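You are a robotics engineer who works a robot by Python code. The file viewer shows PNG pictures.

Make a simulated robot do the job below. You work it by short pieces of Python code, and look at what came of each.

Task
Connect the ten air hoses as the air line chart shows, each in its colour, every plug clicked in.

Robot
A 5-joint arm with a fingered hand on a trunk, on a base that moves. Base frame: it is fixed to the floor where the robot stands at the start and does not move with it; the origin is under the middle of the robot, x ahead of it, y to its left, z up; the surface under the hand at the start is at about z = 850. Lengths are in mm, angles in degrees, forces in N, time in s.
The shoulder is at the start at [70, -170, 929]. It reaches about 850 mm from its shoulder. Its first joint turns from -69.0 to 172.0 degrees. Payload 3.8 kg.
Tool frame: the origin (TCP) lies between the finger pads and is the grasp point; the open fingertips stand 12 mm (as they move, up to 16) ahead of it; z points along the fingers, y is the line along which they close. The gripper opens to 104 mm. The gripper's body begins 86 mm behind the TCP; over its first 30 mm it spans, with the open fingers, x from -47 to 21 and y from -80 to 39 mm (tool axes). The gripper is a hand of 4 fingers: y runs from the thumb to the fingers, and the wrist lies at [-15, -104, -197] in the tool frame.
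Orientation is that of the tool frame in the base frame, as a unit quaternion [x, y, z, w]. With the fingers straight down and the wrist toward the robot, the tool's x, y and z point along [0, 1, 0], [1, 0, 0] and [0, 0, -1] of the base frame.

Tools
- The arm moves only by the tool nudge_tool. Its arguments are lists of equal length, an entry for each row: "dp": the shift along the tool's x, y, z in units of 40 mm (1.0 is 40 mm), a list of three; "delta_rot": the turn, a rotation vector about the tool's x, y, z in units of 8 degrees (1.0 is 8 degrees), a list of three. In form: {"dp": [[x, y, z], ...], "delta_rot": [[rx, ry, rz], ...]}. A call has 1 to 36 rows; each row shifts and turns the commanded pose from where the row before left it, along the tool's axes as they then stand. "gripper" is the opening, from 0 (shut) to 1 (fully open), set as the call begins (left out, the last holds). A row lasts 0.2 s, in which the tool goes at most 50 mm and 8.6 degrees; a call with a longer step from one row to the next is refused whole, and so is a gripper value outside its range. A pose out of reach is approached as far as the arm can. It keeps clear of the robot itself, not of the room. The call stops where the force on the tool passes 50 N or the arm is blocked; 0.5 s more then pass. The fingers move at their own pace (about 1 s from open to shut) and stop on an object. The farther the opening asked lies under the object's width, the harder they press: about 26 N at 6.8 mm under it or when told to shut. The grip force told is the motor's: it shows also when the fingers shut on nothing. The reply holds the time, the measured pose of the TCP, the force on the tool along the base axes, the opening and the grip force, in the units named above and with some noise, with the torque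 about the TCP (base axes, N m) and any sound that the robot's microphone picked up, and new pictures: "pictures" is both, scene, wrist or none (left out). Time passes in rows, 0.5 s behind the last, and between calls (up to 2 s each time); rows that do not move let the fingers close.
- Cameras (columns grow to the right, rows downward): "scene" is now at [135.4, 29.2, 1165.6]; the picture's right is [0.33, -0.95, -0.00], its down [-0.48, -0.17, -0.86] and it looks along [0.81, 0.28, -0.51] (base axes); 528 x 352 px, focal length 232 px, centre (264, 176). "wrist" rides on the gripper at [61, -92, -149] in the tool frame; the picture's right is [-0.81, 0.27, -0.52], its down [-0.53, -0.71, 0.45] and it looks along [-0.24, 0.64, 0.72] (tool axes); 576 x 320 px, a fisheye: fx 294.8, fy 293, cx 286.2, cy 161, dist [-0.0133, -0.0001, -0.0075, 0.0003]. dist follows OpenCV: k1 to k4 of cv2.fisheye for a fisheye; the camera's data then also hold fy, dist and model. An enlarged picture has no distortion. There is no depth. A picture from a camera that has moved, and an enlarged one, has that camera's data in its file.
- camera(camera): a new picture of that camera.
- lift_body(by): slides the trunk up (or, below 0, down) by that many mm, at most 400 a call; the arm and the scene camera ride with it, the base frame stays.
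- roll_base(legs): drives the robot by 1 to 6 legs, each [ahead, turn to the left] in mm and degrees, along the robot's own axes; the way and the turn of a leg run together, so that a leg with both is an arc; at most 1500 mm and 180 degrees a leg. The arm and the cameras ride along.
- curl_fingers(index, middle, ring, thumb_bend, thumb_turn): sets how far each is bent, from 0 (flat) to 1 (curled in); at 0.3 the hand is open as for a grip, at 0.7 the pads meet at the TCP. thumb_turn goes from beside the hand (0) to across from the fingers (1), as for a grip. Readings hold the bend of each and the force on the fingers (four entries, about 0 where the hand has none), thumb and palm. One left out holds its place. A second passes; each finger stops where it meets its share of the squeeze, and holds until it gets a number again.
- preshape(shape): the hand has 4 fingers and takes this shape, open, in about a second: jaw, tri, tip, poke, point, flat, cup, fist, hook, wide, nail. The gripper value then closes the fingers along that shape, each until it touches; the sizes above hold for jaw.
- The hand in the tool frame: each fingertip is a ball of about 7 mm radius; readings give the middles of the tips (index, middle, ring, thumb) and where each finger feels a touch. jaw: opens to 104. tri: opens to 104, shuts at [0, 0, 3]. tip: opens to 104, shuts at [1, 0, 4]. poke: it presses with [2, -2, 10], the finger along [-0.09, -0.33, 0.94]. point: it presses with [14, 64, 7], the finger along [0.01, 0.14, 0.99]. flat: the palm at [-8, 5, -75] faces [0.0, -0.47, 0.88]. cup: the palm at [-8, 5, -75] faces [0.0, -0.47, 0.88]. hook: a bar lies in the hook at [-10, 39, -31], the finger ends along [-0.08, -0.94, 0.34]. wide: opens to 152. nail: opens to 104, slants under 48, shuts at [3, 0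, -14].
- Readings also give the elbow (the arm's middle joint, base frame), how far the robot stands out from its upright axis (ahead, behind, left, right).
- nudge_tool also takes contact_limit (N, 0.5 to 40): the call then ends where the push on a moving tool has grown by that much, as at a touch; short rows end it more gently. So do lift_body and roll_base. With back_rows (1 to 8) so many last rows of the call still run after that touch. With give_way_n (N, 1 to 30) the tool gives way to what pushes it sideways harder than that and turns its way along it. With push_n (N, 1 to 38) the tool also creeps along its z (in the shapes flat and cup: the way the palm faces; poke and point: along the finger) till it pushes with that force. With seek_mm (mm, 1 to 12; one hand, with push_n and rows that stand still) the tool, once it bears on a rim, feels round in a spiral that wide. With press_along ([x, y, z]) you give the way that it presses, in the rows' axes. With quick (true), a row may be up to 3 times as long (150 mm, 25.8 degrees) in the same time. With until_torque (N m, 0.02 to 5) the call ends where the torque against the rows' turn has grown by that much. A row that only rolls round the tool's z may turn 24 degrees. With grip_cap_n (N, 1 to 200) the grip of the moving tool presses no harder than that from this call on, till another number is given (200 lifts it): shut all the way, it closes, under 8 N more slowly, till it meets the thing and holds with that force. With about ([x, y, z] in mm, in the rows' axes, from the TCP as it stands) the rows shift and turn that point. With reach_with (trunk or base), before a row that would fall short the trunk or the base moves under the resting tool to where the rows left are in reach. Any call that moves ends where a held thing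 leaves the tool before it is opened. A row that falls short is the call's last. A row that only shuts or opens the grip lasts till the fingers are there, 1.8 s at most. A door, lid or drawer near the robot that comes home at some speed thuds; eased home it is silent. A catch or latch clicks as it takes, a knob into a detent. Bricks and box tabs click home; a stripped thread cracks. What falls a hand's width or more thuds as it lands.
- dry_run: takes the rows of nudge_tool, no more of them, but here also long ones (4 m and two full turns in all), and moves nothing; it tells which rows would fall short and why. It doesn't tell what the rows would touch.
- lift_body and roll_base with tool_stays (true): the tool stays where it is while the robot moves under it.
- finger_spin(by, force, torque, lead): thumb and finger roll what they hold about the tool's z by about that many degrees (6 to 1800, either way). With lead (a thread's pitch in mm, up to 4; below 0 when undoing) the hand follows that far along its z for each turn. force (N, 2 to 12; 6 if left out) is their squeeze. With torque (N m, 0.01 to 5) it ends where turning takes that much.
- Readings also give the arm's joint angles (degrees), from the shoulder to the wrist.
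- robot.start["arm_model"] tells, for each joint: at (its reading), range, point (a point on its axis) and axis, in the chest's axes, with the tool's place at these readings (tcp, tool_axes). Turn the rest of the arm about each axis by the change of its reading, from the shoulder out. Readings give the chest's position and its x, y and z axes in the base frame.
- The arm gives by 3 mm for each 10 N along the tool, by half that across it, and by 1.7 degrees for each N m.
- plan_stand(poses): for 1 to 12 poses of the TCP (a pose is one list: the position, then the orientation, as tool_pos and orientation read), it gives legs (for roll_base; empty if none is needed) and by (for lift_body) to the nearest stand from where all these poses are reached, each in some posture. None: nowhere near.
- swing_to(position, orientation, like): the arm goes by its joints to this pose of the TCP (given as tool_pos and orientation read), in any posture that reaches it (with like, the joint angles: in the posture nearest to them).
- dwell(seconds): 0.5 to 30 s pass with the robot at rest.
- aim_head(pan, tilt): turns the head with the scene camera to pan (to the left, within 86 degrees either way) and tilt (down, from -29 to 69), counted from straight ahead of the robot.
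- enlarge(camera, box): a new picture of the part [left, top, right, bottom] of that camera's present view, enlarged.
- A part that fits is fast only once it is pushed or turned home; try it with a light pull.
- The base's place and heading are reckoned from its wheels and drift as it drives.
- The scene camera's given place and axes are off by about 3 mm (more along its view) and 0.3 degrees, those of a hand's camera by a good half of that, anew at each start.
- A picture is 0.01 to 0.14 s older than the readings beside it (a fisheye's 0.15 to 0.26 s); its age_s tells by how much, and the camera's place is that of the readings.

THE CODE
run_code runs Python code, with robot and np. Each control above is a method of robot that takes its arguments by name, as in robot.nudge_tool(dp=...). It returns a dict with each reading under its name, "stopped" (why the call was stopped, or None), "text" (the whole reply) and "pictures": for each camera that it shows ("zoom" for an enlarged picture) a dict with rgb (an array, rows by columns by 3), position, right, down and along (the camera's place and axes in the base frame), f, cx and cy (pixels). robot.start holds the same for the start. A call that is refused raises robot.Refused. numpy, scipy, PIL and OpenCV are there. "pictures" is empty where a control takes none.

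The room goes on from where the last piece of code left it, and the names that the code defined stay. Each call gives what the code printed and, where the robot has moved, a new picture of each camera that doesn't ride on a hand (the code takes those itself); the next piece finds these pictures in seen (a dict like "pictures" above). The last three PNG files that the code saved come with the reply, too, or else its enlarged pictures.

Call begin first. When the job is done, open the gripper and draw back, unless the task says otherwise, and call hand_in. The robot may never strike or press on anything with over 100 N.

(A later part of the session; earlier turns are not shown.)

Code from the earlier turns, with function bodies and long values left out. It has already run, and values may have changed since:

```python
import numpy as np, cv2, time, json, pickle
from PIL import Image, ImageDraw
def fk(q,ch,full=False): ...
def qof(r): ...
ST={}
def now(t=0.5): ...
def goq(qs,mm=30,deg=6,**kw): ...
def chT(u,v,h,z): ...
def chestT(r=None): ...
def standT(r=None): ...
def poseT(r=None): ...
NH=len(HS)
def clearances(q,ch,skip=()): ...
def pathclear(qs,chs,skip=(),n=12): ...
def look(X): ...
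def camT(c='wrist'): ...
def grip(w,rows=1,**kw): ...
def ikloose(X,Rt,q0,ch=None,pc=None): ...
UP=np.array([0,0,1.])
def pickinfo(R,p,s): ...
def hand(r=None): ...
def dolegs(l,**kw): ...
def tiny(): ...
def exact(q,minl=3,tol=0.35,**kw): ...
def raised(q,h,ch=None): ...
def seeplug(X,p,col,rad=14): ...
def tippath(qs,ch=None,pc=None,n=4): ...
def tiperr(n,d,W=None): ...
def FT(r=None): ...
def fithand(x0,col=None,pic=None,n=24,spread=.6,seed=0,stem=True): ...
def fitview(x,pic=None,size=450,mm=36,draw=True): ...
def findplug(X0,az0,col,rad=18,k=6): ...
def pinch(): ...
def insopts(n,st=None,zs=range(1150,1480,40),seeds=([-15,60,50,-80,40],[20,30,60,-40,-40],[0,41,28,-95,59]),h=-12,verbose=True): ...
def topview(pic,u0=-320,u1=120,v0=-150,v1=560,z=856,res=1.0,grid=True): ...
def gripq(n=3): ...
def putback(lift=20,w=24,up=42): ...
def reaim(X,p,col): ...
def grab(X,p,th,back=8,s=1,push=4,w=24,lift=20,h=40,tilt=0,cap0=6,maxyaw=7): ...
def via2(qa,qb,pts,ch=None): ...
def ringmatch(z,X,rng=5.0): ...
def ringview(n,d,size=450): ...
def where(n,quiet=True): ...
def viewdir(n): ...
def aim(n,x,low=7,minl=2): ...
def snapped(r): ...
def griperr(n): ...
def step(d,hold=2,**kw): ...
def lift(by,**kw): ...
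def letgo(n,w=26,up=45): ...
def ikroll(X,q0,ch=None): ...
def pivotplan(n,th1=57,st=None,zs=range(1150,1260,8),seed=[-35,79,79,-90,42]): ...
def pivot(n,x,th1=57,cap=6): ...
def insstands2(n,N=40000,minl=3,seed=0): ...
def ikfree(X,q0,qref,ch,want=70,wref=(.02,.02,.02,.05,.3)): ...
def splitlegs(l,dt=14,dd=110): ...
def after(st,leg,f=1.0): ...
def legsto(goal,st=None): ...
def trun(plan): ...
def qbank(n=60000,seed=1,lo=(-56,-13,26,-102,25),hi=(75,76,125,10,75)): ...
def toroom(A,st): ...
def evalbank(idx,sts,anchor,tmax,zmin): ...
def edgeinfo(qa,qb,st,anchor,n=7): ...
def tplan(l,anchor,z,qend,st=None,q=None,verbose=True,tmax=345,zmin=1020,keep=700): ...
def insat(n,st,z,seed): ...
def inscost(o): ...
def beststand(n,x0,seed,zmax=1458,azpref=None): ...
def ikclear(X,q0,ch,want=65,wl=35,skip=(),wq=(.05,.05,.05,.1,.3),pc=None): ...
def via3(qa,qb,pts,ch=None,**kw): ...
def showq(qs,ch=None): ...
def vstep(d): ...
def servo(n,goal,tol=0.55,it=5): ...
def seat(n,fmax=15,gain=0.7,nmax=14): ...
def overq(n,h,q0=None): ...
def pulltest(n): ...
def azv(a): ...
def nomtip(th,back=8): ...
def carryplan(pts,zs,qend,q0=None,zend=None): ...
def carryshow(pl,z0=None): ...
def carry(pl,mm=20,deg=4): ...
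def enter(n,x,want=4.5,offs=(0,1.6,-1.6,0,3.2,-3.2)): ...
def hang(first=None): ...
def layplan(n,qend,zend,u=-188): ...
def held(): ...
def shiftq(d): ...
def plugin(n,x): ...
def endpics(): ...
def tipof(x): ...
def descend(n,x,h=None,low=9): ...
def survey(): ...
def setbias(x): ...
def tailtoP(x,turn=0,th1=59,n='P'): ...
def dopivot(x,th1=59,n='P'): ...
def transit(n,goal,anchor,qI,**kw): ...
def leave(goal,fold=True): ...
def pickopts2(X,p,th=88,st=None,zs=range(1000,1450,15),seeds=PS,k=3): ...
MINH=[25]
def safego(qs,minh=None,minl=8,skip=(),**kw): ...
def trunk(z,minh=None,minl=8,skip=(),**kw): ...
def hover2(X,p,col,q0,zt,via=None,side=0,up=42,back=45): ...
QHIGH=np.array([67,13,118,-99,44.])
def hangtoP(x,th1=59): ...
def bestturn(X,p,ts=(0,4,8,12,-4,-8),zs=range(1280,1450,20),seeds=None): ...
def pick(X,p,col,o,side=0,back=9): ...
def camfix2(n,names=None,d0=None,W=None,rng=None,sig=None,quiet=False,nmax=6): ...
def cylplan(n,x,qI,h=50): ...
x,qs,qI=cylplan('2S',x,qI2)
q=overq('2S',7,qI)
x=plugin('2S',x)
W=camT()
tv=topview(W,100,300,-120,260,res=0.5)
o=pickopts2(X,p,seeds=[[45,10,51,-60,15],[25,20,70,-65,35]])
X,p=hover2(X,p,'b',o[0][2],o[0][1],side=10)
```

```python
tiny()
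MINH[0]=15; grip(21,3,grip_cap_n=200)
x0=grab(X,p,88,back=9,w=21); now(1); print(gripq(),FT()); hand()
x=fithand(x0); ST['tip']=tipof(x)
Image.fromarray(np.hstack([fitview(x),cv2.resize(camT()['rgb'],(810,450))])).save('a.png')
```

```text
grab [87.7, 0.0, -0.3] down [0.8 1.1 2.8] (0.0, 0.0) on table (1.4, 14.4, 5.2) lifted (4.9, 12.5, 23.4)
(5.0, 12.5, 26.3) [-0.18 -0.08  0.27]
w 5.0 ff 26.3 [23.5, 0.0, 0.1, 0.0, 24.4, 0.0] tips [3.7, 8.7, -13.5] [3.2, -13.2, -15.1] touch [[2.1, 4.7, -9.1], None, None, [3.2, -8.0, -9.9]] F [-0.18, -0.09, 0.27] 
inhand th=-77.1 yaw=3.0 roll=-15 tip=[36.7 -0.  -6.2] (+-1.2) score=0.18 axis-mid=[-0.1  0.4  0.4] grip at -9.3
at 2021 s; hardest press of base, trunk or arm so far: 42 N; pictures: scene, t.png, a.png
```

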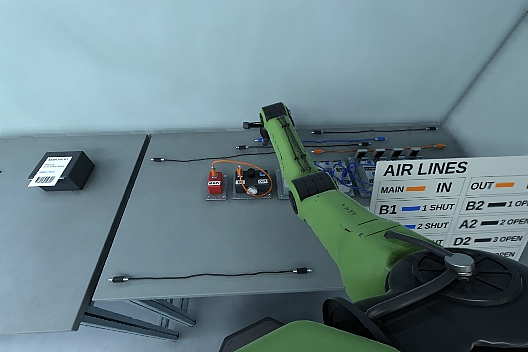

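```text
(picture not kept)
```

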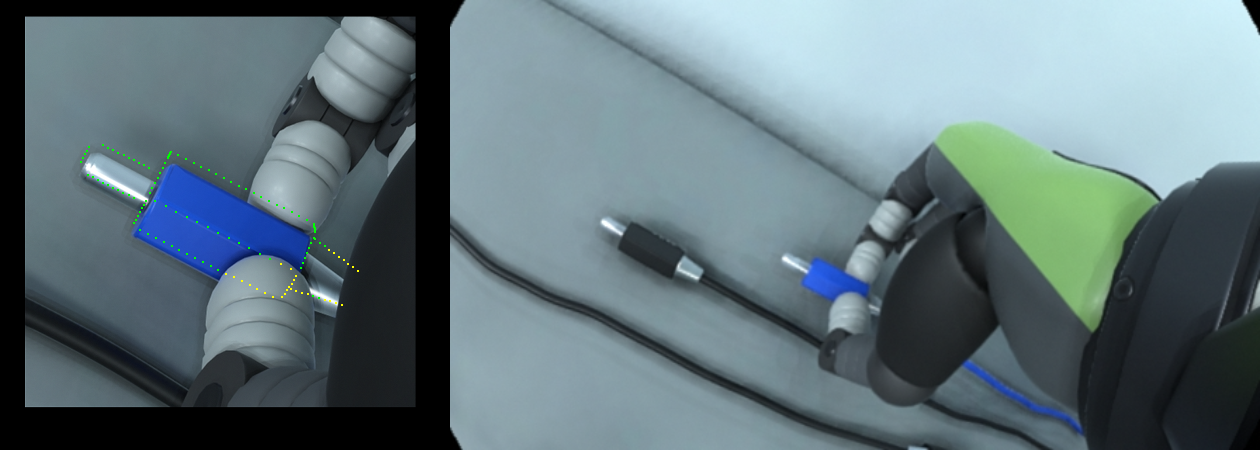

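```python
tiny()
MINH[0]=10
safego(shiftq([9,0,0]),mm=5,minl=0); putback(); X[0]+=9
R=poseT()[1]; exact(ikloose(X+42*UP-45*p-[10,0,0],R,qof(ST['r'])),mm=25); X,p=seeplug(X,p,'b')
x0=grab(X,p,88,back=9,w=23); now(1); print(gripq(),FT())
x=fithand(x0); ST['tip']=tipof(x)
Image.fromarray(np.hstack([fitview(x),cv2.resize(camT()['rgb'],(810,450))])).save('a.png')
```

```text
plug [219.76 123.52 856.1 ] az 88.3 score 176 off [-0.56 -1.98  0.61]
grab [87.3, 0.8, -0.0] down [-0.3  0.4  2.7] (0.0, 0.0) on table (1.8, 15.0, 5.3) lifted (4.8, 13.3, 23.3)
(5.3, 13.0, 26.0) [-0.23  0.41 -0.3 ]
inhand th=-71.1 yaw=7.7 roll=9 tip=[36.2  3.7 -6.1] (+-0.1) score=0.15 axis-mid=[ 0.9  0.7 -3. ] grip at -9.4
at 2042 s; hardest press of base, trunk or arm so far: 42 N; pictures: scene, t.png, a.png
```

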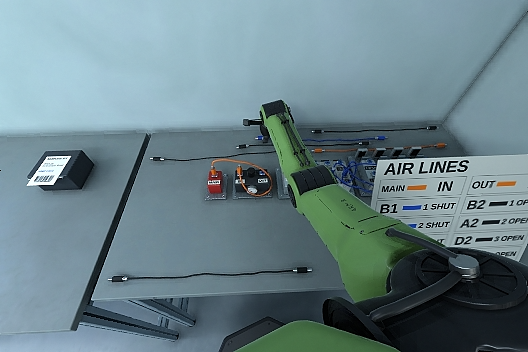

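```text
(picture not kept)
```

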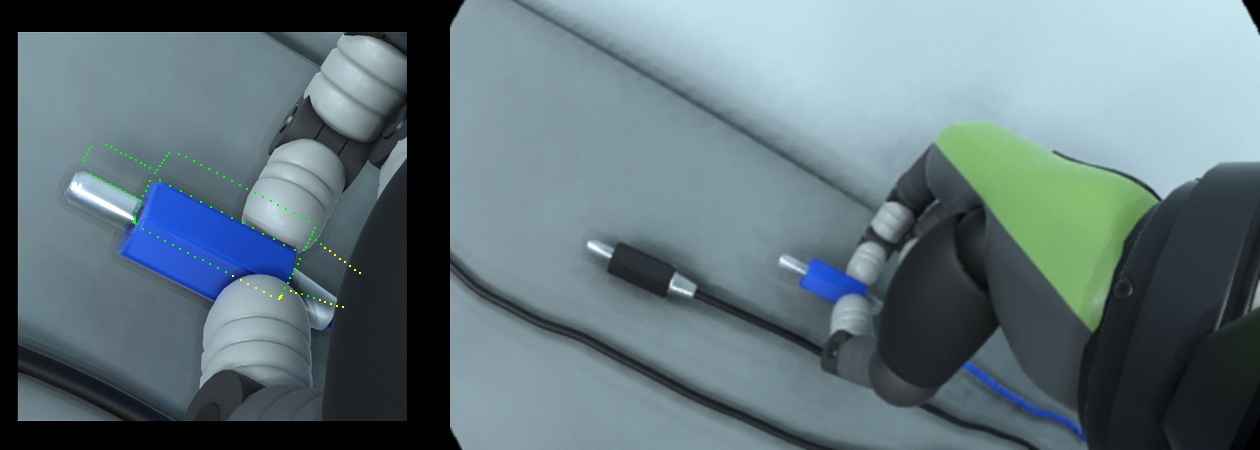

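```python
tiny()
for XX,az in (([112,165],92),([112,165],100),([115,150],97)):
    X2=np.r_[XX,856.1]; o=pickopts2(X2,azv(az),seeds=[qof(ST['r'])],zs=range(1150,1440,15),k=1)
    if o: print(clearances(o[0][2],chT(*standT()[:3],o[0][1]))[1][:NH].round())
print(standT(),qof(ST['r']))
```

```text
cost 1.61 z 1255 [ 27.   6.  83. -73.  18.] hard 73 {'th': 84.8, 'yaw': 1.1, 'tilt': -0.2}
[ 1.  1.  6. 25. 40. 62.  8. 24. 27. 35. 50. 10. 13. 17. 23. 40. 61. 59. 76. 32. 40. 38. 50.]
cost 0.00 z 1420 [ 30.   5.  44. -38.  10.] hard 116 {'th': 88.2, 'yaw': -0.1, 'tilt': 0.0}
[ 1.  1.  6. 25. 40. 62.  8. 24. 29. 36. 51. 11. 14. 19. 25. 43. 64. 66. 77. 35. 42. 36. 49.]
cost 0.00 z 1375 [ 27.   6.  60. -50.  13.] hard 98 {'th': 88.0, 'yaw': 0.0, 'tilt': -0.0}
[ 1.  1.  6. 25. 40. 62.  8. 24. 31. 38. 55. 11. 14. 19. 25. 43. 64. 57. 77. 41. 47. 36. 55.]
[-558.68  134.49   20.3  1270.3 ] [ 47.7  10.7  45.3 -56.9  16.5]
at 2042 s; hardest press of base, trunk or arm so far: 42 N; pictures: t.png
```

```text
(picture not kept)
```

```python
tiny()
X2=np.array([116,145,856.1]); p2=azv(97); o=pickopts2(X2,p2,seeds=[qof(ST['r'])],zs=range(1330,1420,10),k=1)[0]
lift(15); held(); q0=qof(ST['r']); zc=standT()[3]
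pl=carryplan([(185,122,900),(150,130,900)],[zc+45,zc+90],o[2],zend=o[1]+40); carryshow(pl)
for q,z in pl:
    trunk(z); safego(q,mm=10,deg=3); held()
print(pinch(),gripq(1)); lift(-26); lift(-18,contact_limit=2); print(pinch()); grip(24,3); lift(42); MINH[0]=25
X,p=reaim(X2,p2,'b')
x0=grab(X,p,88,back=9,w=24); now(1); print(gripq(),FT())
x=fithand(x0); ST['tip']=tipof(x)
Image.fromarray(np.hstack([fitview(x),cv2.resize(camT()['rgb'],(810,450))])).save('a.png')
```

```text
cost 0.00 z 1410 [ 29.   6.  49. -41.  13.] hard 102 {'th': 88.0, 'yaw': -0.0, 'tilt': -0.0}
[ 37.  10.  57. -55.  15.] 1332 [185. 122. 900.] x [-0.  1.  0.] [22. 42. 96.]
[ 29.   8.  61. -49.  14.] 1377 [150. 130. 900.] x [-0.1  1.   0. ] [57. 41. 99.]
[ 29.   6.  49. -41.  13.] 1450 [116. 135. 898.] x [-0.1  1.   0. ] [ 93.  38. 112.]
[116.42 134.11 897.28] (5.4, 12.7, 25.9)
[114.81 136.28 862.38]
plug [113.95 145.05 856.1 ] az 100.5 score 181 off [0.96 0.12 1.08]
grab [89.3, -1.1, -0.3] down [0.2 0.4 2.6] (1.0, 0.1) on table (0.8, 13.0, 25.8) lifted (-0.2, 13.0, 26.0)
(-0.5, 13.0, 25.6) [ 0.01 -0.32  0.1 ]
inhand th=-88.9 yaw=-1.8 roll=-22 tip=[ 36.3  -2.4 -14.5] (+-0.0) score=0.36 axis-mid=[ 0.   0.2 -0.2] grip at -8.2
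at 2073 s; hardest press of base, trunk or arm so far: 42 N; pictures: scene, t.png, a.png
```

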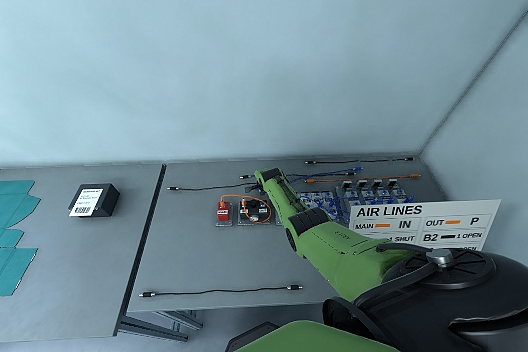

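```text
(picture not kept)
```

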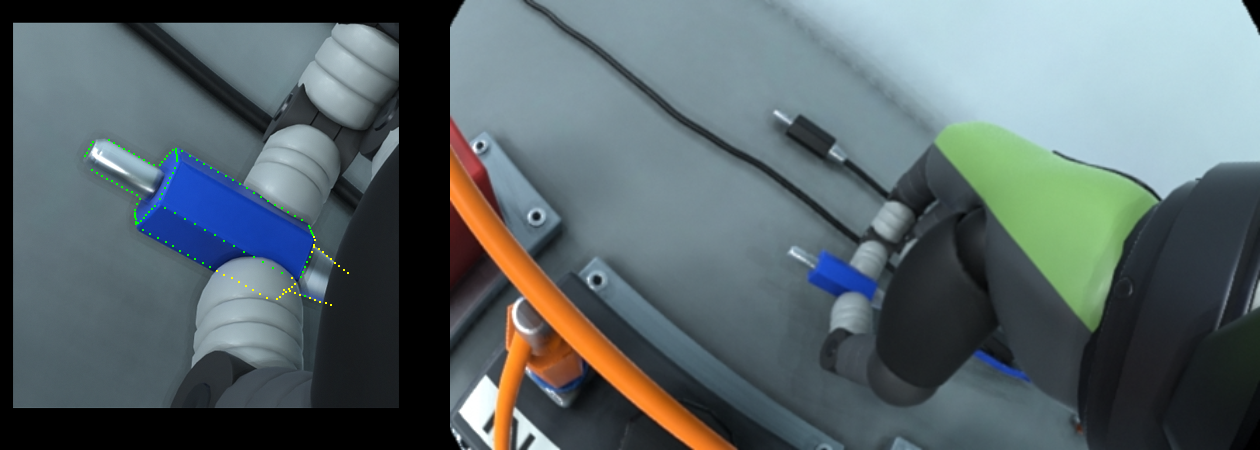

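```python
tiny()
VST=[-749,171,64]
def tohang():
    qh=ikroll(np.array([-150,440,1390.]),[10,65,125,-98,70]); qs=via2(qof(ST['r']),qh,[(-230,540,1520)]); safego(qs,mm=16,deg=3.5); held(); now(5)
trunk(1478,minl=0); q0=qof(ST['r'])
qs=via3(q0,QHIGH,[(150,110,1030),(180,70,1150),(185,60,1280),(170,70,1420),(120,110,1540)],want=50); showq(qs); print(np.round(pathclear([q0]+qs,chestT())))
safego(qs,mm=18,deg=4,minl=3); held(); now(3)
leave(VST,fold=False); held(); print(gripq(1)); tohang()
H=look([-100,300,950])
Image.fromarray(np.hstack([ST['mid'],H['rgb']])).save('a.png')
```

```text
[ 23.  11.  73. -46.  15.] [ 150.  110. 1030.] x [-0.11  0.99  0.03] z [ 0.23  0.06 -0.97] hard 96 low 132
[ 26.  17.  87. -58.  21.] [ 180.   70. 1150.] x [-0.02  1.    0.04] z [ 0.35  0.04 -0.94] hard 73 low 242
[ 32.  21.  99. -69.  27.] [ 185.   60. 1280.] x [0.05 0.99 0.12] z [ 0.47  0.08 -0.88] hard 73 low 284
[ 43.  22. 109. -80.  33.] [ 170.   70. 1420.] x [0.06 0.96 0.27] z [ 0.61  0.18 -0.77] hard 92 low 297
[ 53.  16. 118. -90.  38.] [ 120.  110. 1540.] x [-0.03  0.88  0.47] z [ 0.69  0.36 -0.62] hard 145 low 321
[ 67.  13. 118. -99.  44.] [  88.  121. 1638.] x [-0.07  0.78  0.63] z [ 0.71  0.48 -0.52] hard 178 low 379
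[ 69.  36. 110.]
legs [[0.0, -32.0], [-97.0, 0.0]] stand [-650.7  155.9  -13.9 1477.3] 
legs [[0.0, 3.0], [-98.0, 0.0], [0.0, 74.0]] stand [-751.5  170.7   68.1 1478.6] 
[-750.3  169.8   66.6 1478.6]
(0.5, 12.8, 26.0)
at 2117 s; hardest press of base, trunk or arm so far: 42 N; pictures: scene, t.png, a.png
```

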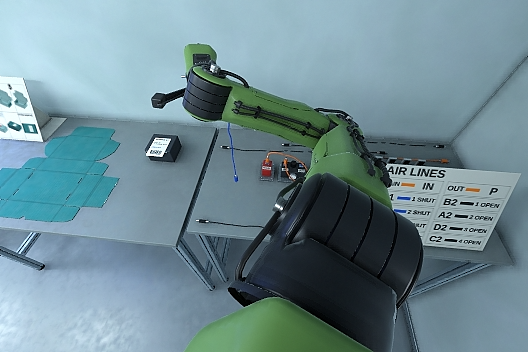

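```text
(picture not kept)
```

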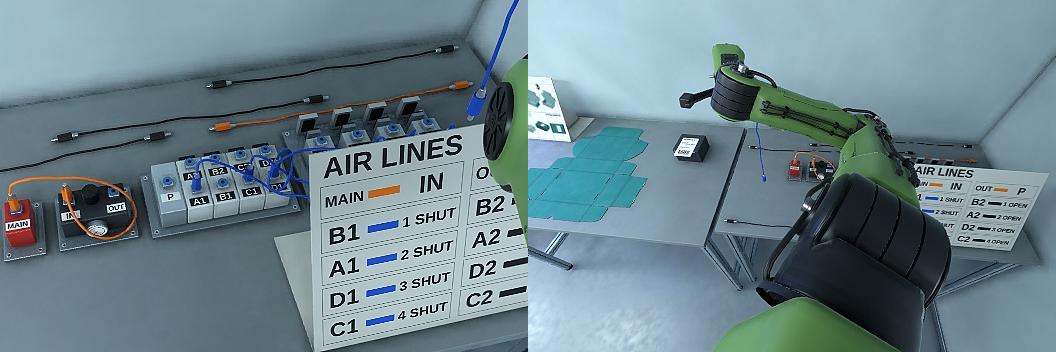

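```python
tiny()
dolegs([0,0,-2.6]); now(3)
x=hangtoP(x,56); x=dopivot(x,56); lift(50); now(1)
W=camT(); Image.fromarray(cv2.resize(W['rgb'],(1008,560))).save('a.png')
o=insopts('B1',zs=range(1250,1440,10))
a,b=clearances(o[0][2],chT(*standT()[:3],o[0][1]),['B1']); print(b[:NH].round())
```

```text
legs [[0.0, -3.0]] stand [-748.7  168.2   63.8 1477.4] 
inhand th=-91.8 yaw=-0.8 roll=-27 tip=[ 36.4  -2.5 -16.5] (+-0.0) score=0.43 axis-mid=[-0.  -0.1 -0.7] grip at -8.1
pivot plan cost 1.52 z 1222 [-53.  88.  89. -87.  57.] [  11.   65.   57. -102.   34.] low [15. 21. 25. 29. 26. 21. 25. 21. 12.] hard 110
inhand th=-90.2 yaw=-0.5 roll=-26 tip=[ 36.4  -2.4 -15.6] (+-0.0) score=0.42 axis-mid=[-0.   0.  -0.3] grip at -8.0
fix [ 2.7 -1.  -1.3] P:0.45/0.1 A2:0.65/0.2 B1:0.62/0.0 C2:0.59/0.4 D2:0.58/0.6
inhand th=-89.8 yaw=-0.5 roll=-26 tip=[ 36.4  -2.5 -15.4] (+-0.0) score=0.42 axis-mid=[ 0.  -0.  -0.3] grip at -8.0
fix [ 1.6 -1.8 -1.1] P:0.64/0.1 A2:0.57/0.1 OUT:0.78/0.1 B1:0.78/0.2
over P [-0.3 -0.4 10.1] lean [-0.1  0.6]
enter 0 [-0.1 -0.2  2.2] 1.4:0.2 1.6:5.0 at along 0.2 side -0.4
inhand th=-87.7 yaw=-3.8 roll=-26 tip=[ 35.8  -4.4 -14.1] (+-0.1) score=0.42 axis-mid=[-0.  -0.2  0. ] grip at -7.9
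enter 1.6 [ 1.1 -1.2  1.9] 0.5:1.9 1.1:6.5 at along 1.2 side 0.2
inhand th=-88.4 yaw=2.7 roll=-27 tip=[ 36.7  -0.  -13.8] (+-0.0) score=0.43 axis-mid=[-0.   0.6  0.6] grip at -7.7
enter -1.6 [-1.3 -0.2  2. ] 1.1:-0.0 2.9:1.5 4.8:2.7 at along -0.4 side -0.2
inhand th=-87.9 yaw=1.4 roll=-26 tip=[ 35.9  -0.6 -13.4] (+-0.0) score=0.42 axis-mid=[-0.   0.1  0.2] grip at -7.7
pivot F [[1.3, -0.4, 1.8], [0.9, -1.0, 1.8], [-0.3, -1.4, 1.5]] out 1.0 []
inhand th=-69.7 yaw=-3.7 roll=27 tip=[33.  -2.9 -3. ] (+-0.0) score=0.44 axis-mid=[-0.1 -0.1  0.3] grip at -7.4
(0.1, 12.3, 26.2)
cost 0.03 z 1290 [-20.  65.  66. -88.  44.] hard 117 low 14 az -57
cost 0.03 z 1300 [-28.  67.  70. -83.  49.] hard 112 low 17 az -49
cost 0.06 z 1280 [-16.  65.  63. -91.  42.] hard 119 low 12 az -61
[24. 22. 28. 34. 22. 26. 23. 24. 20. 14. 20. 39. 22. 36. 23. 31. 33. 35. 23. 30. 55. 31. 48.]
at 2177 s; hardest press of base, trunk or arm so far: 42 N; pictures: scene, t.png, a.png
```

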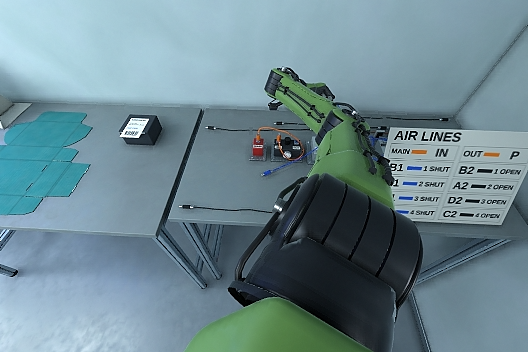

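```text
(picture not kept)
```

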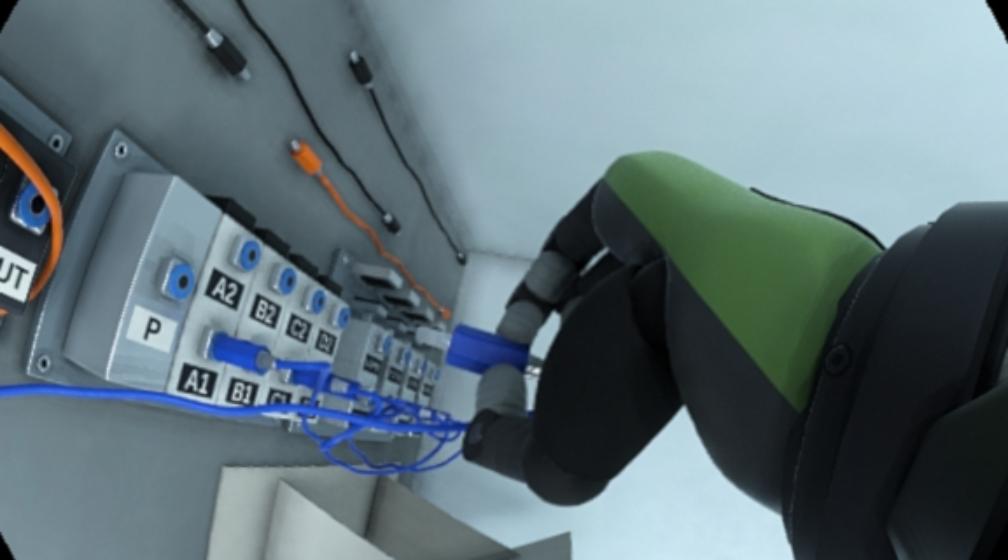

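```python
tiny()
x=fithand(x,n=12); ST['tip']=tipof(x); o=insopts('B1',zs=range(1250,1440,10),verbose=False); o=[a for a in o if a[5]<-53]; qD,zD=o[0][2],o[0][1]; print(qD.round(),zD,standT())
trunk(zD+125); qs=via2(qof(ST['r']),qD,[(-40,20,1060),(-85,-25,1055)]); showq(qs); safego(qs,mm=18,deg=4); trunk(zD+100); now(1)
x=fithand(x,n=12); ST['tip']=tipof(x); ST['d']=camfix2('B1'); print(tiperr('B1',ST['d'],ST['W'])[0]); i0=ST['W']['rgb']
qD0=qof(ST['r']); safego(shiftq([28,0,0]),mm=10); trunk(standT()[3]-45); now(1); i2=camT()['rgb']; print(where('B1',False),FT())
Image.fromarray(np.hstack([cv2.resize(i0,(756,420)),cv2.resize(i2,(756,420))])).save('a.png')
```

```text
inhand th=-69.5 yaw=-3.5 roll=29 tip=[32.9 -3.  -2.9] (+-0.0) score=0.46 axis-mid=[-0.1 -0.3  0.3] grip at -7.4
[-19.  65.  65. -88.  44.] 1290 [-750.26  169.39   63.83 1342.4 ]
[  -3.   59.   64. -106.   37.] [ -40.   20. 1060.] x [ 0.13  0.4  -0.91] z [-0.35 -0.84 -0.42] hard 148 low 108
[ -29.   63.   84. -106.   40.] [ -84.  -25. 1054.] x [-0.05  0.17 -0.98] z [-0.12 -0.98 -0.17] hard 87 low 107
[-19.  65.  65. -88.  44.] [   1.  -42. 1057.] x [ 0.1   0.34 -0.94] z [-0.09 -0.93 -0.35] hard 116 low 108
inhand th=-69.2 yaw=-1.3 roll=30 tip=[33.5 -2.1 -3. ] (+-0.0) score=0.43 axis-mid=[ 0.2  1.2 -0.4] grip at -7.2
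fix [ 1.5 -0.3  0.7] B1:0.63/0.0 B2:0.63/0.1 A2:0.62/0.0 P:0.61/0.1 D2:0.46/0.5
[ 5.62 -0.26 87.75]
fix [2.3 0.6 0.5] B1:0.56/0.0 B2:0.67/0.1 A2:0.66/0.0 P:0.64/0.1 C2:0.66/0.1
[32.69  2.3  43.69] [ 0.02  0.06 -0.09]
at 2189 s; hardest press of base, trunk or arm so far: 42 N; pictures: scene, t.png, a.png
```

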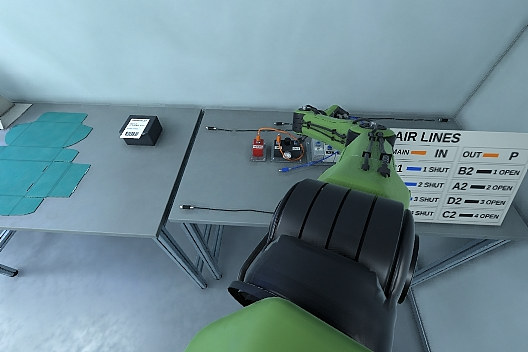

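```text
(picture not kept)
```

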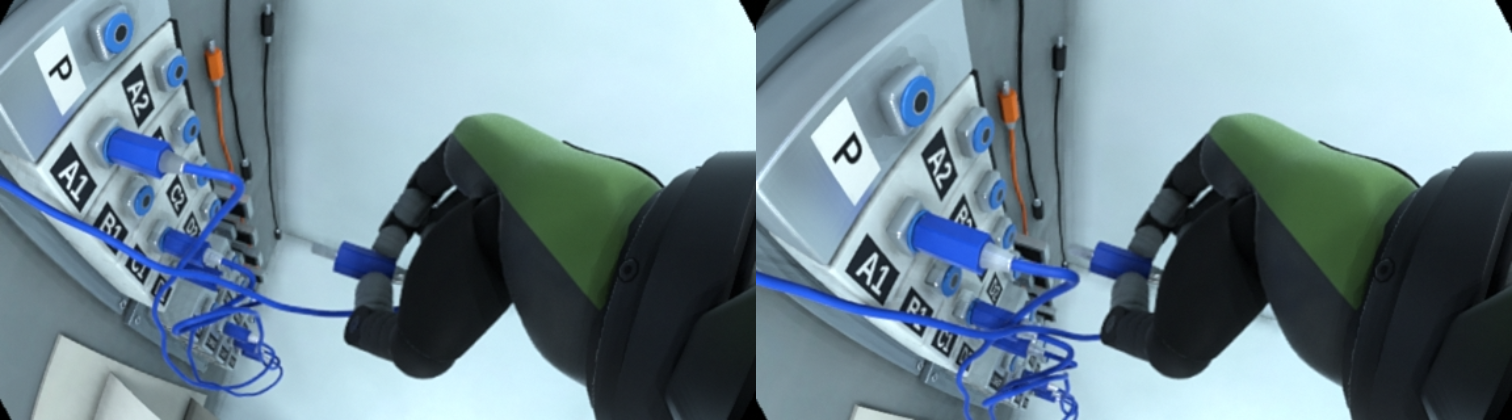

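```python
tiny()
trunk(standT()[3]-28,minl=3); now(); e=where('B1'); q=overq('B1',e[2],qD0); showq([q]); print(pathclear([qof(ST['r']),q],chestT(),['B1']))
safego(q,mm=5,deg=2,minl=3,skip=['B1']); now(); x=fithand(x,n=12); ST['tip']=tipof(x); print(where('B1',False),FT())
x=descend('B1',x,low=7); setbias(x)
x=plugin('B1',x); letgo('B1',up=40); endpics(); print(pinch(),qof(ST['r']),standT())
```

```text
[-13.  63.  60. -90.  39.] [ -2. -41. 959.] x [ 0.1   0.34 -0.93] z [-0.19 -0.92 -0.35] hard 131 low 27
(np.float64(126.9), np.float64(14.3), np.float64(85.4))
inhand th=-68.8 yaw=-2.1 roll=29 tip=[32.8 -2.  -2.5] (+-0.0) score=0.33 axis-mid=[0.  0.9 0.1] grip at -6.8
fix [ 1.3 -1.5 -0.9] B1:0.62/0.0 B2:0.67/0.2 A2:0.67/0.0 P:0.65/0.2 1S:0.66/0.7
[-0.61 -0.65 15.24] [ 0.2   0.02 -0.1 ]
inhand th=-65.9 yaw=-0.8 roll=27 tip=[32.3 -1.3 -1.6] (+-0.1) score=0.36 axis-mid=[ 0.2  0.8 -0.5] grip at -6.6
fix [ 0.7 -0.5  0.7] B1:0.64/0.1 B2:0.67/0.2 A2:0.66/0.1 P:0.66/0.1 1S:0.65/0.8
over B1 [ 1.2 -2.7  7.7] lean [0.1 2.8] [-13.  63.  60. -90.  40.] z 1310 hard 129 low 21
enter 0 [0.1 1.1 2.1] 0.8:2.9 1.7:3.8 3.2:6.3 4.0:7.2 at along 0.4 side -1.5
inhand th=-63.4 yaw=0.2 roll=26 tip=[31.1 -0.9 -0.5] (+-0.3) score=0.36 axis-mid=[ 0.1  0.4 -0.3] grip at -6.6
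4.0:7.2(0.9,1.7) 5.7:7.8(-1.2,2.3) 6.8:10.5(0.8,0.1) 8.2:13.0(1.3,0.2) 8.7:14.8(-0.0,0.6) ['heard: snap'] 12.0:12.1(-0.5,0.8) 12.9:13.7(-0.4,1.0)
snap True [ 3.7 -2.9 13.7]
pull [13.8, 0.2, -1.8, -5.8] depth 10.0 []
let go [ 0.4 -0.2 -0.1]  []
[ -3.43 -40.83 971.67] [-12.   63.1  59.8 -91.7  40.2] [-749.94  169.67   63.83 1330.3 ]
at 2225 s; hardest press of base, trunk or arm so far: 42 N; pictures: scene, t.png, a.png
```

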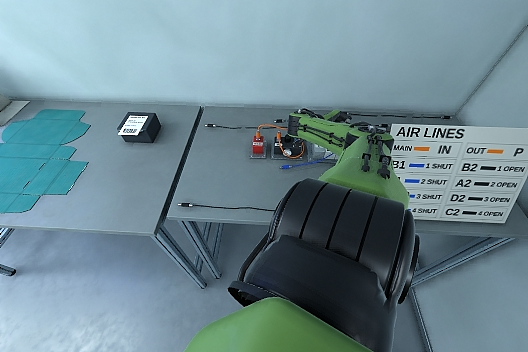

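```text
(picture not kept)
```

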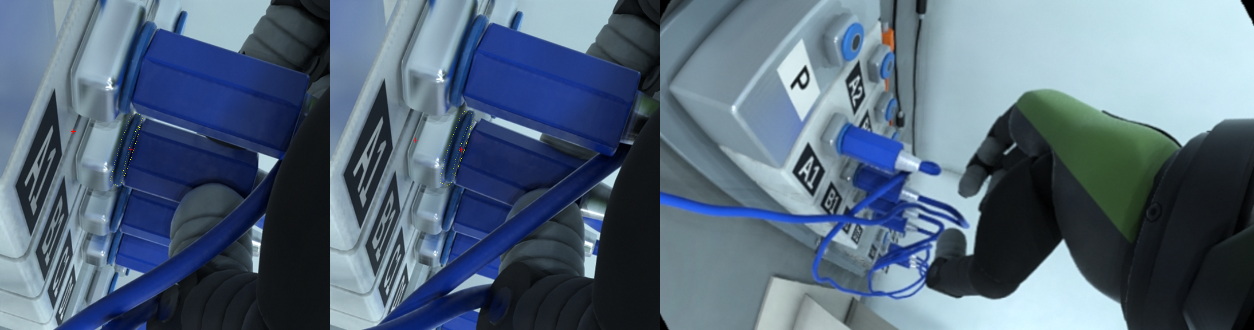

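```python
tiny()
lift(50,contact_limit=4); tv=survey()
X,p=seeplug(np.array([-85,150,856.1]),azv(105),'b',rad=35)
t,o=bestturn(X,p); print(clearances(o[2],chT(*(standT()[:3]+[0,0,t]),o[1]))[1][:NH].round())
nomtip(68); T=insstands2('1S',80000)
for t_ in T[:10]: print(t_.round(1).tolist())
Image.fromarray(np.hstack([tv,cv2.resize(ST['pv'],(470,470))])).save('a.png')
```

```text
plug [-80.   168.12 856.1 ] az 105.0 score 171 off [ 1.52 -1.14  0.27]
turn 8 cost 0.10 z 1380 [-52.  67.  77. -19. 114.] {'th': 87.6, 'yaw': 0.1, 'tilt': 0.2}
[  1.   1.   6.  -4.   4.  16.   8.  24.  38.  56.  59.  -0.  14.   7.  24.   3.  18.  45.  39.  62. 103. 132. 140.]
[-523.4, -222.1, 69.7, 1318.3, -59.8, 71.6, 60.9, 90.7, -44.5, 58.9, 4.1, 55.9, 1.0, 129.6]
[-532.0, -219.7, 66.2, 1321.0, -56.0, 71.6, 62.8, 86.5, -40.8, 48.8, 4.1, 62.7, 1.0, 124.0]
[-521.1, -206.8, 62.1, 1312.8, -57.1, 75.1, 67.6, 84.4, -41.2, 55.4, 4.1, 67.5, 1.1, 124.4]
[-495.5, -212.0, 80.1, 1373.5, -59.6, 54.0, 52.1, 91.6, -49.1, 56.6, 3.4, 47.0, 1.1, 122.6]
[-547.2, -246.4, 69.9, 1311.6, -54.9, 72.0, 58.6, 90.2, -39.6, 47.0, 4.1, 50.4, 1.1, 127.5]
[-546.2, -241.5, 67.4, 1301.6, -55.1, 75.0, 61.0, 89.7, -39.2, 49.4, 4.1, 53.6, 1.2, 128.4]
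[-484.4, -212.5, 59.6, 1322.9, -59.3, 75.8, 77.3, 76.2, -43.3, 56.9, 4.0, 44.0, 1.2, 123.7]
[-503.9, -219.6, 58.3, 1307.0, -56.5, 78.6, 76.1, 77.6, -40.0, 57.0, 4.1, 47.5, 1.2, 124.0]
[-534.2, -205.4, 65.8, 1293.9, -60.0, 77.2, 60.5, 94.0, -43.8, 59.0, 4.1, 75.8, 1.3, 131.8]
[-526.8, 159.0, 52.0, 1402.6, 6.1, 48.8, 21.1, -96.1, 54.7, 53.1, 13.7, 56.2, 1.3, -116.4]
at 2235 s; hardest press of base, trunk or arm so far: 42 N; pictures: scene, t.png, a.png
```

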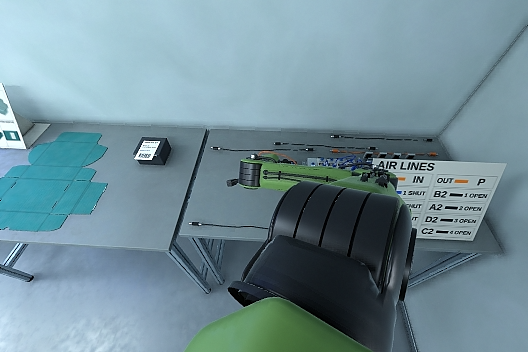

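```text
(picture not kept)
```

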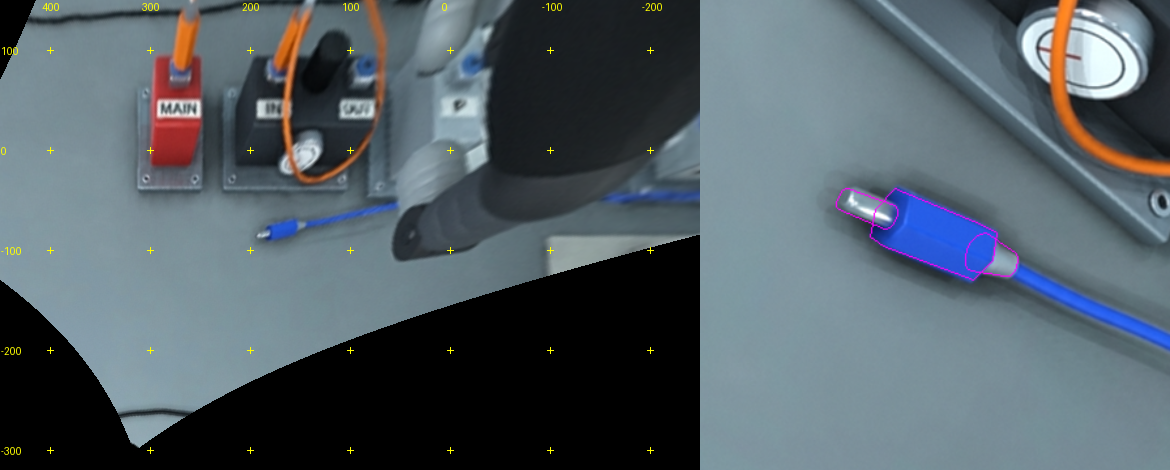

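```python
tiny()
dolegs([0,0,t]); now()
Xs=X-np.array([30,0,0]); o=pickopts2(Xs,p,zs=range(1340,1430,10),seeds=[o[2]],k=1)[0]
st=standT(); Rt=fk(o[2],chT(*st[:3],o[1]))[1]; zv=o[1]+75; qv=ikloose(Xs+75*UP-35*p,Rt,o[2],chT(*st[:3],zv))
safego([raised(qv,40),qv],mm=30); trunk(zv); now(); X,p=seeplug(X,p,'b')
for w in (60,72,84):
    grip(w,4); print(w,ST['r']['width'],ST['r']['fingertips'])
grip(72,3); W=camT()
Image.fromarray(np.hstack([cv2.resize(W['rgb'],(900,500)),topview(W,-150,50,60,260,z=875,res=0.4)])).save('a.png')
```

```text
legs [[0.0, 8.0]] stand [-749.5  172.2   72.  1472.5] 
cost 0.01 z 1420 [-44.  57.  75. -21. 102.] hard 150 {'th': 87.9, 'yaw': 0.0, 'tilt': 0.1}
plug [-81.18 171.18 856.1 ] az 102.9 score 173 off [ 0.69 -0.04  0.75]
60 59.5 [[0.1, 37.0, -5.4], [-9.2, -3.9, -47.7], [-25.5, -6.9, -55.4], [0.2, -36.8, -5.9]]
72 72.2 [[-0.5, 43.3, 4.3], [-9.2, -3.9, -47.7], [-25.5, -6.9, -55.4], [-0.3, -43.7, 2.6]]
84 85.4 [[0.2, 48.7, 4.1], [-9.2, -3.9, -47.7], [-25.5, -6.9, -55.4], [0.7, -50.6, 2.8]]
at 2246 s; hardest press of base, trunk or arm so far: 42 N; pictures: scene, t.png, a.png
```

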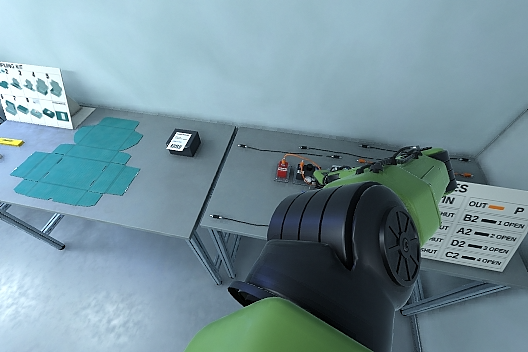

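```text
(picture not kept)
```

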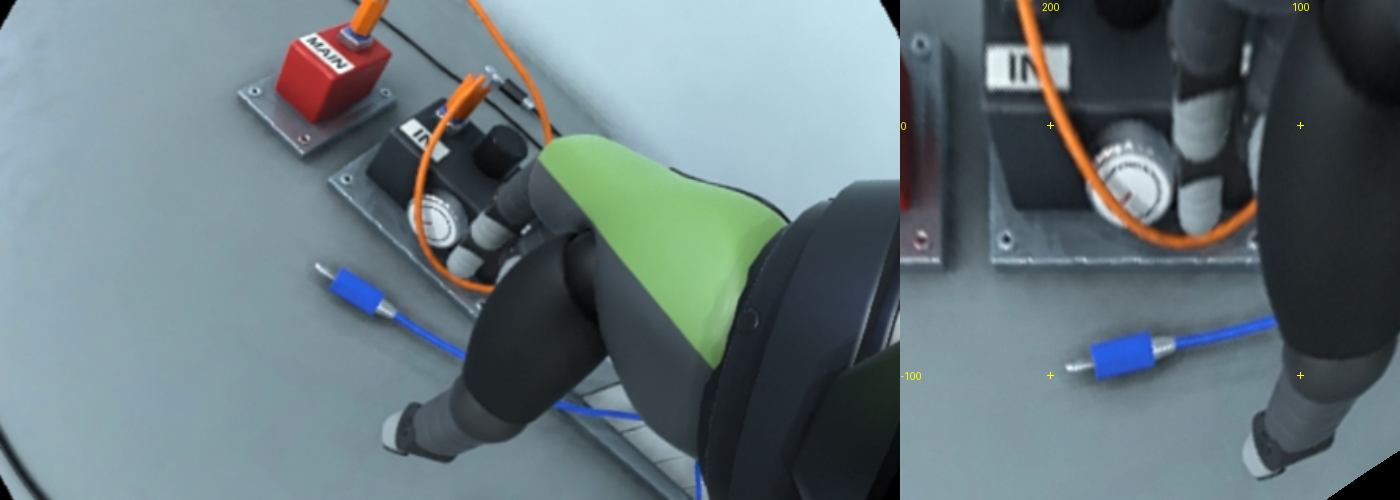

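```python
tiny()
yv=np.cross(-UP,p); it=np.array([-0.5,43.3,4.3]); st=standT(); ch=chestT(); R=poseT()[1]
Xi=X-ST['off']-5*p+18*yv; zc=st[3]; q0=qof(ST['r']); P=poseT()[0]; h=(P+R@it)[2]
q=ikloose(np.r_[Xi[:2],h],R,q0,ch,pc=it); safego(q,mm=10); now(); P,R=poseT(); print((P+R@it).round(1),pickinfo(R,p,1))
lift(872-(P+R@it)[2],contact_limit=3); r=lift(-17,contact_limit=2); now(); P,R=poseT(); print((P+R@it).round(1),FT().round(1),r['stopped'],ST['r']['finger forces'])
i1=camT()['rgb']; lift(2+0.6*max(0,FT()[2])); now(); P,R=poseT(); X0=P+R@it; q0=qof(ST['r']); ch=chestT()
qs=[ikloose(X0-yv*k,R,q0,ch,pc=it) for k in (15,30,46)]; r=goq(qs,mm=5,deg=2,contact_limit=5); print(r['stopped'],FT().round(1))
step(yv*6,1); lift(60); grip(24,3); now(); X,p=seeplug(X-40*yv,p,'b',rad=22)
Image.fromarray(np.hstack([cv2.resize(i1,(720,400)),cv2.resize(camT()['rgb'],(720,400))])).save('a.png')
```

```text
[-62.1 170.3 904.7] {'th': 87.8, 'yaw': 2.0, 'tilt': 0.4}
[-62.4 170.3 858.6] [-0.3 -0.   0.4] the force on the tool changed by as much as was asked; the commanded pose is now the measured one [0.0, 0.0, 0.1, 0.0, 0.5, 0.1]
None [0.4 0.7 1. ]
plug [-118.86  157.48  856.1 ] az 112.6 score 174 off [0.14 0.11 0.69]
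at 2261 s; hardest press of base, trunk or arm so far: 42 N; pictures: scene, t.png, a.png
```

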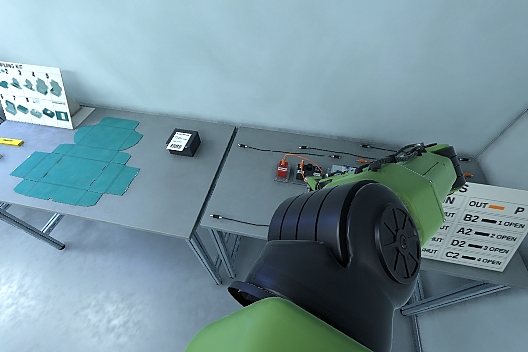

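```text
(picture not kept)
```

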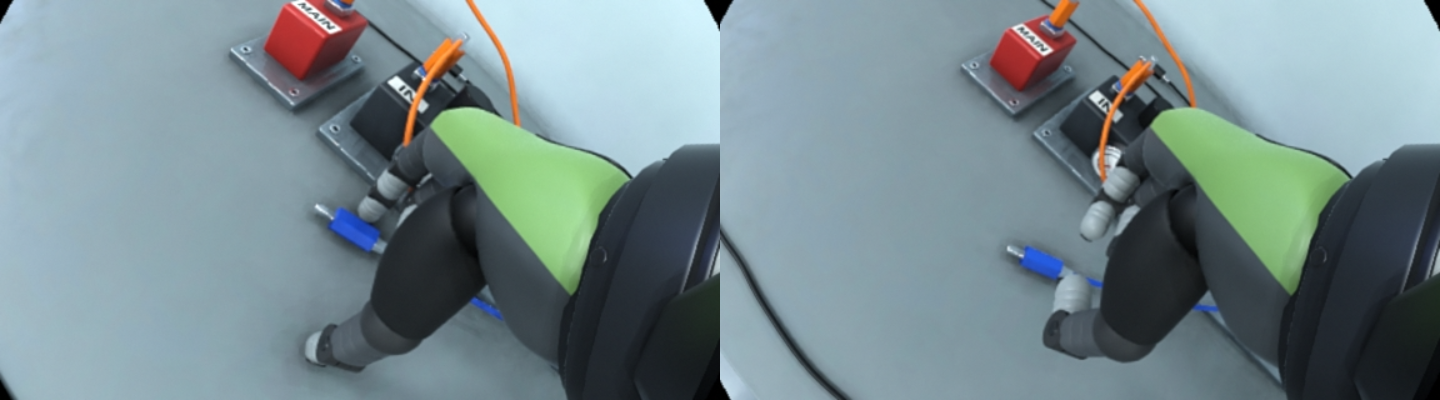

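```python
tiny()
t2,o=bestturn(X,p,ts=(0,-4,-8,4)); 
if t2: dolegs([0,0,t2])
o=pickopts2(X,p,zs=range(o[1]-20,o[1]+21,10),seeds=[o[2]],k=1)[0]
X,p,x=pick(X,p,'b',o)
x=tailtoP(x,64-standT()[2]); x=dopivot(x,55); now(2); x=fithand(x,n=12)
Image.fromarray(np.hstack([cv2.resize(camT()['rgb'],(810,450)),fitview(x)])).save('a.png')
nomtip(68); g2,qI2=beststand('1S',[-527,159,52,1403],[6,49,21,-96,55],zmax=1440); g3,qI3=beststand('1S',[-470,130,48,1430],[6,44,21,-100,58],zmax=1440)
ST['tip']=tipof(x)
```

```text
turn -4 cost 0.01 z 1400 [-47.  61.  80. -18.  98.] {'th': 88.1, 'yaw': -0.0, 'tilt': -0.1}
legs [[0.0, -4.0]] stand [-749.   172.    67.9 1486.3] 
cost 0.02 z 1400 [-47.  61.  80. -17.  98.] hard 131 {'th': 88.1, 'yaw': -0.0, 'tilt': -0.2}
plug [-119.07  158.44  856.1 ] az 112.6 score 179 off [ 0.02 -0.54  1.49]
grab [87.8, -0.1, 0.1] down [-0.   0.3  1.7] (0.8, 0.3) on table (0.8, 14.4, 26.0) lifted (0.6, 12.9, 25.7)
(0.3, 12.8, 26.1)
inhand th=-86.9 yaw=-2.8 roll=-25 tip=[ 35.6  -3.5 -12.6] (+-0.1) score=0.36 axis-mid=[0.  0.2 0. ] grip at -7.7
legs [[0.0, -4.0]] stand [-748.3  169.9   63.9 1477.7] 
inhand th=-87.5 yaw=-1.3 roll=-20 tip=[ 35.7  -2.5 -12.9] (+-0.0) score=0.44 axis-mid=[-0.  -0.2  0.4] grip at -7.5
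pivot plan cost 0.76 z 1190 [-34.  81.  87. -95.  39.] [  10.   67.   61. -106.   30.] low [14. 23. 25. 23. 16. 14. 18. 21. 14.] hard 100
inhand th=-86.7 yaw=-3.7 roll=-20 tip=[ 35.5  -4.2 -13.5] (+-0.0) score=0.43 axis-mid=[-0.  -0.4 -0.2] grip at -7.2
fix [ 1.6 -0.2 -0.1] P:0.64/0.1 A2:0.63/0.1 B2:0.63/0.4 1S:0.50/0.7
inhand th=-86.0 yaw=-4.1 roll=-21 tip=[ 35.3  -4.3 -13. ] (+-0.0) score=0.40 axis-mid=[-0.  -0.4 -0.1] grip at -7.1
fix [ 1.4 -2.  -1.2] P:0.79/0.0 OUT:0.75/0.1
over P [ 1.5 -1.4  9.3] lean [0.1 0. ]
enter 0 [ 0.1 -0.1  2.6] 1.2:0.9 1.7:6.4 at along -0.5 side -0.5
inhand th=-84.4 yaw=-2.4 roll=-21 tip=[ 35.6  -3.  -11.9] (+-0.0) score=0.39 axis-mid=[-0.   0.2  0.5] grip at -7.8
enter 1.6 [ 1.9 -1.4  2.9] 0.7:-0.1 1.0:2.7 1.8:7.5 at along 1.5 side -1.1
inhand th=-83.7 yaw=-3.1 roll=30 tip=[ 35.2  -3.7 -11.7] (+-0.1) score=0.38 axis-mid=[ 0.   0.2 -0. ] grip at -7.6
enter -1.6 [-1.2  1.1  2.3] 0.8:2.8 0.8:5.9 at along -2.6 side 0.4
inhand th=-86.7 yaw=-1.4 roll=-22 tip=[ 36.4  -1.8 -12.5] (+-3.8) score=0.41 axis-mid=[-0.1 -0.3  0.8] grip at -8.0
enter 0 [ 0.1 -0.1  2.4] 1.4:-0.1 3.1:1.4 4.6:2.8 at along -0.2 side 0.2
inhand th=-86.8 yaw=-0.9 roll=30 tip=[ 35.5  -1.7 -12.7] (+-0.0) score=0.39 axis-mid=[-0.  -0.3  0.8] grip at -7.5
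pivot F [[0.7, 0.0, 2.1], [0.2, -0.4, 0.6], [-0.4, -0.4, 1.2]] out 0.2 []
inhand th=-60.8 yaw=-1.8 roll=-27 tip=[30.2 -1.   3.2] (+-0.0) score=0.36 axis-mid=[-1.2 -0.1  2.2] grip at -7.1
(3.2, 13.1, 26.6)
inhand th=-60.3 yaw=0.8 roll=-26 tip=[30.5 -1.1  1.5] (+-0.2) score=0.40 axis-mid=[-0.2 -0.1  0.4] grip at -7.1
1S stand [-497.  144.   52. 1440.] cost 1.20 [  4.  44.  23. -96.  59.] e 0.0 hard 56 low 13 arm 63 base 53 az -116
1S stand [-497.  143.   52. 1440.] cost 1.20 [  4.  44.  23. -96.  59.] e 0.0 hard 56 low 13 arm 63 base 54 az -116
at 2334 s; hardest press of base, trunk or arm so far: 42 N; pictures: scene, t.png, a.png
```

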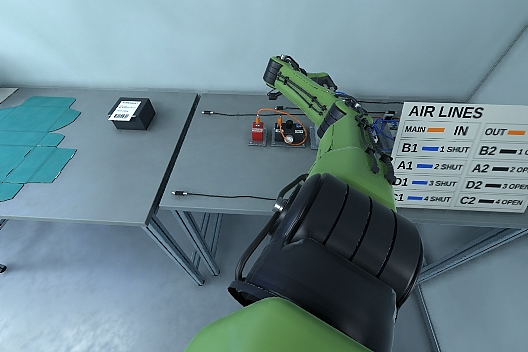

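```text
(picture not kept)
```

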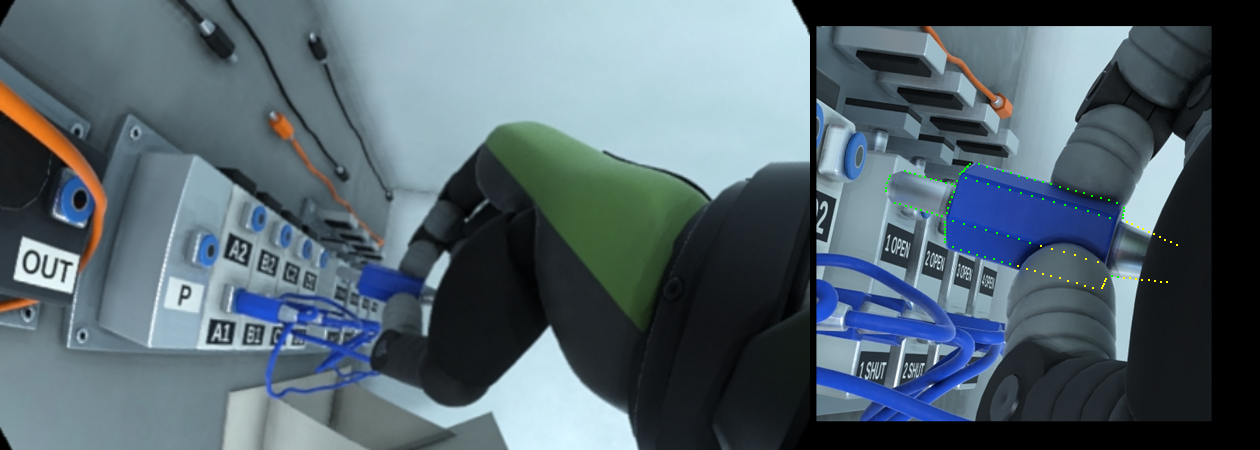

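```python
tiny()
G=[]
for i in range(3): now(3); G.append(gripq(3))
print(G)
if G[-1][0]<4.0 and G[-1][2]>20:
    ST['anchor']='B1'; transit('1S',g2,'B1',qI2)
    x,qs,qI=cylplan('1S',x,qI2,h=60); ST['qback']=qof(ST['r'])
    Image.fromarray(np.hstack([ST['mid'],cv2.resize(camT()['rgb'],(634,352))])).save('a.png')
```

```text
[(3.4, 13.0, 26.1), (0.8, 13.0, 26.1), (0.1, 13.4, 26.4)]
cost 5.5 bad [] hard 83 low 153 tether 291 last [ 98. 137. 210.] base 59 end [-498.  138.   50. 1474.]
stand [-671.   157.3   -9.4 1473.6] (0.6, 13.2, 26.2)
loc n=8/8 score=0.87 rot=1.34 shift=[ 3.25 17.39] res=0.7 MAIN IN OUT P A1 B1 C1 D1
cost 3.2 bad [] hard 84 low 126 tether 275 last [ 93. 136. 206.] base 53 end [-497.  144.   52. 1474.]
stand [-493.4  144.5   53.2 1473.9] (0.2, 13.4, 26.8)
loc n=3/3 score=0.88 rot=-1.30 shift=[  0.97 -11.11] res=0.6 MAIN IN OUT
[-494.4  145.5   51.9 1474. ] [-18.   53.4 108.1 -89.7  54.8] [ 129.   74. 1062.]
inhand th=-70.1 yaw=-3.4 roll=-25 tip=[33.  -3.5 -3.4] (+-0.0) score=0.43 axis-mid=[-0.2  0.3  0.5] grip at -7.0
cost 1.57 z 1420 [  6.  46.  20. -99.  58.] e 0.0 hard 56 low 16 arm 59 base 53 az -120
[ -16.   50.   71. -105.   52.] [  70. -159. 1018.] x [ 0.22  0.36 -0.91] z [-0.53 -0.74 -0.42] hard 70 low 78
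[   8.   47.   18. -101.   58.] [  -0. -224. 1002.] x [ 0.34  0.03 -0.94] z [-0.89 -0.31 -0.33] hard 95 low 61
[[126, -9, 1040], [106, -89, 1023], [70, -159, 1018], [64, -193, 1011], [39, -216, 1006], [0, -224, 1002]] [ 70.  61. 122.]
at 2399 s; hardest press of base, trunk or arm so far: 42 N; pictures: scene, t.png, a.png
```

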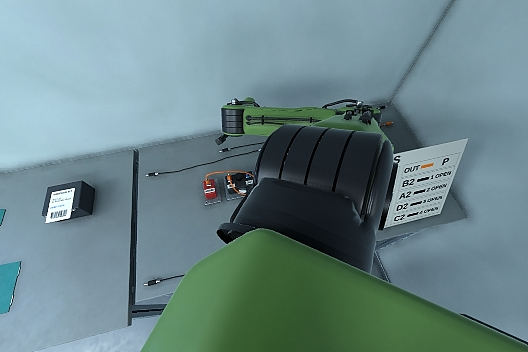

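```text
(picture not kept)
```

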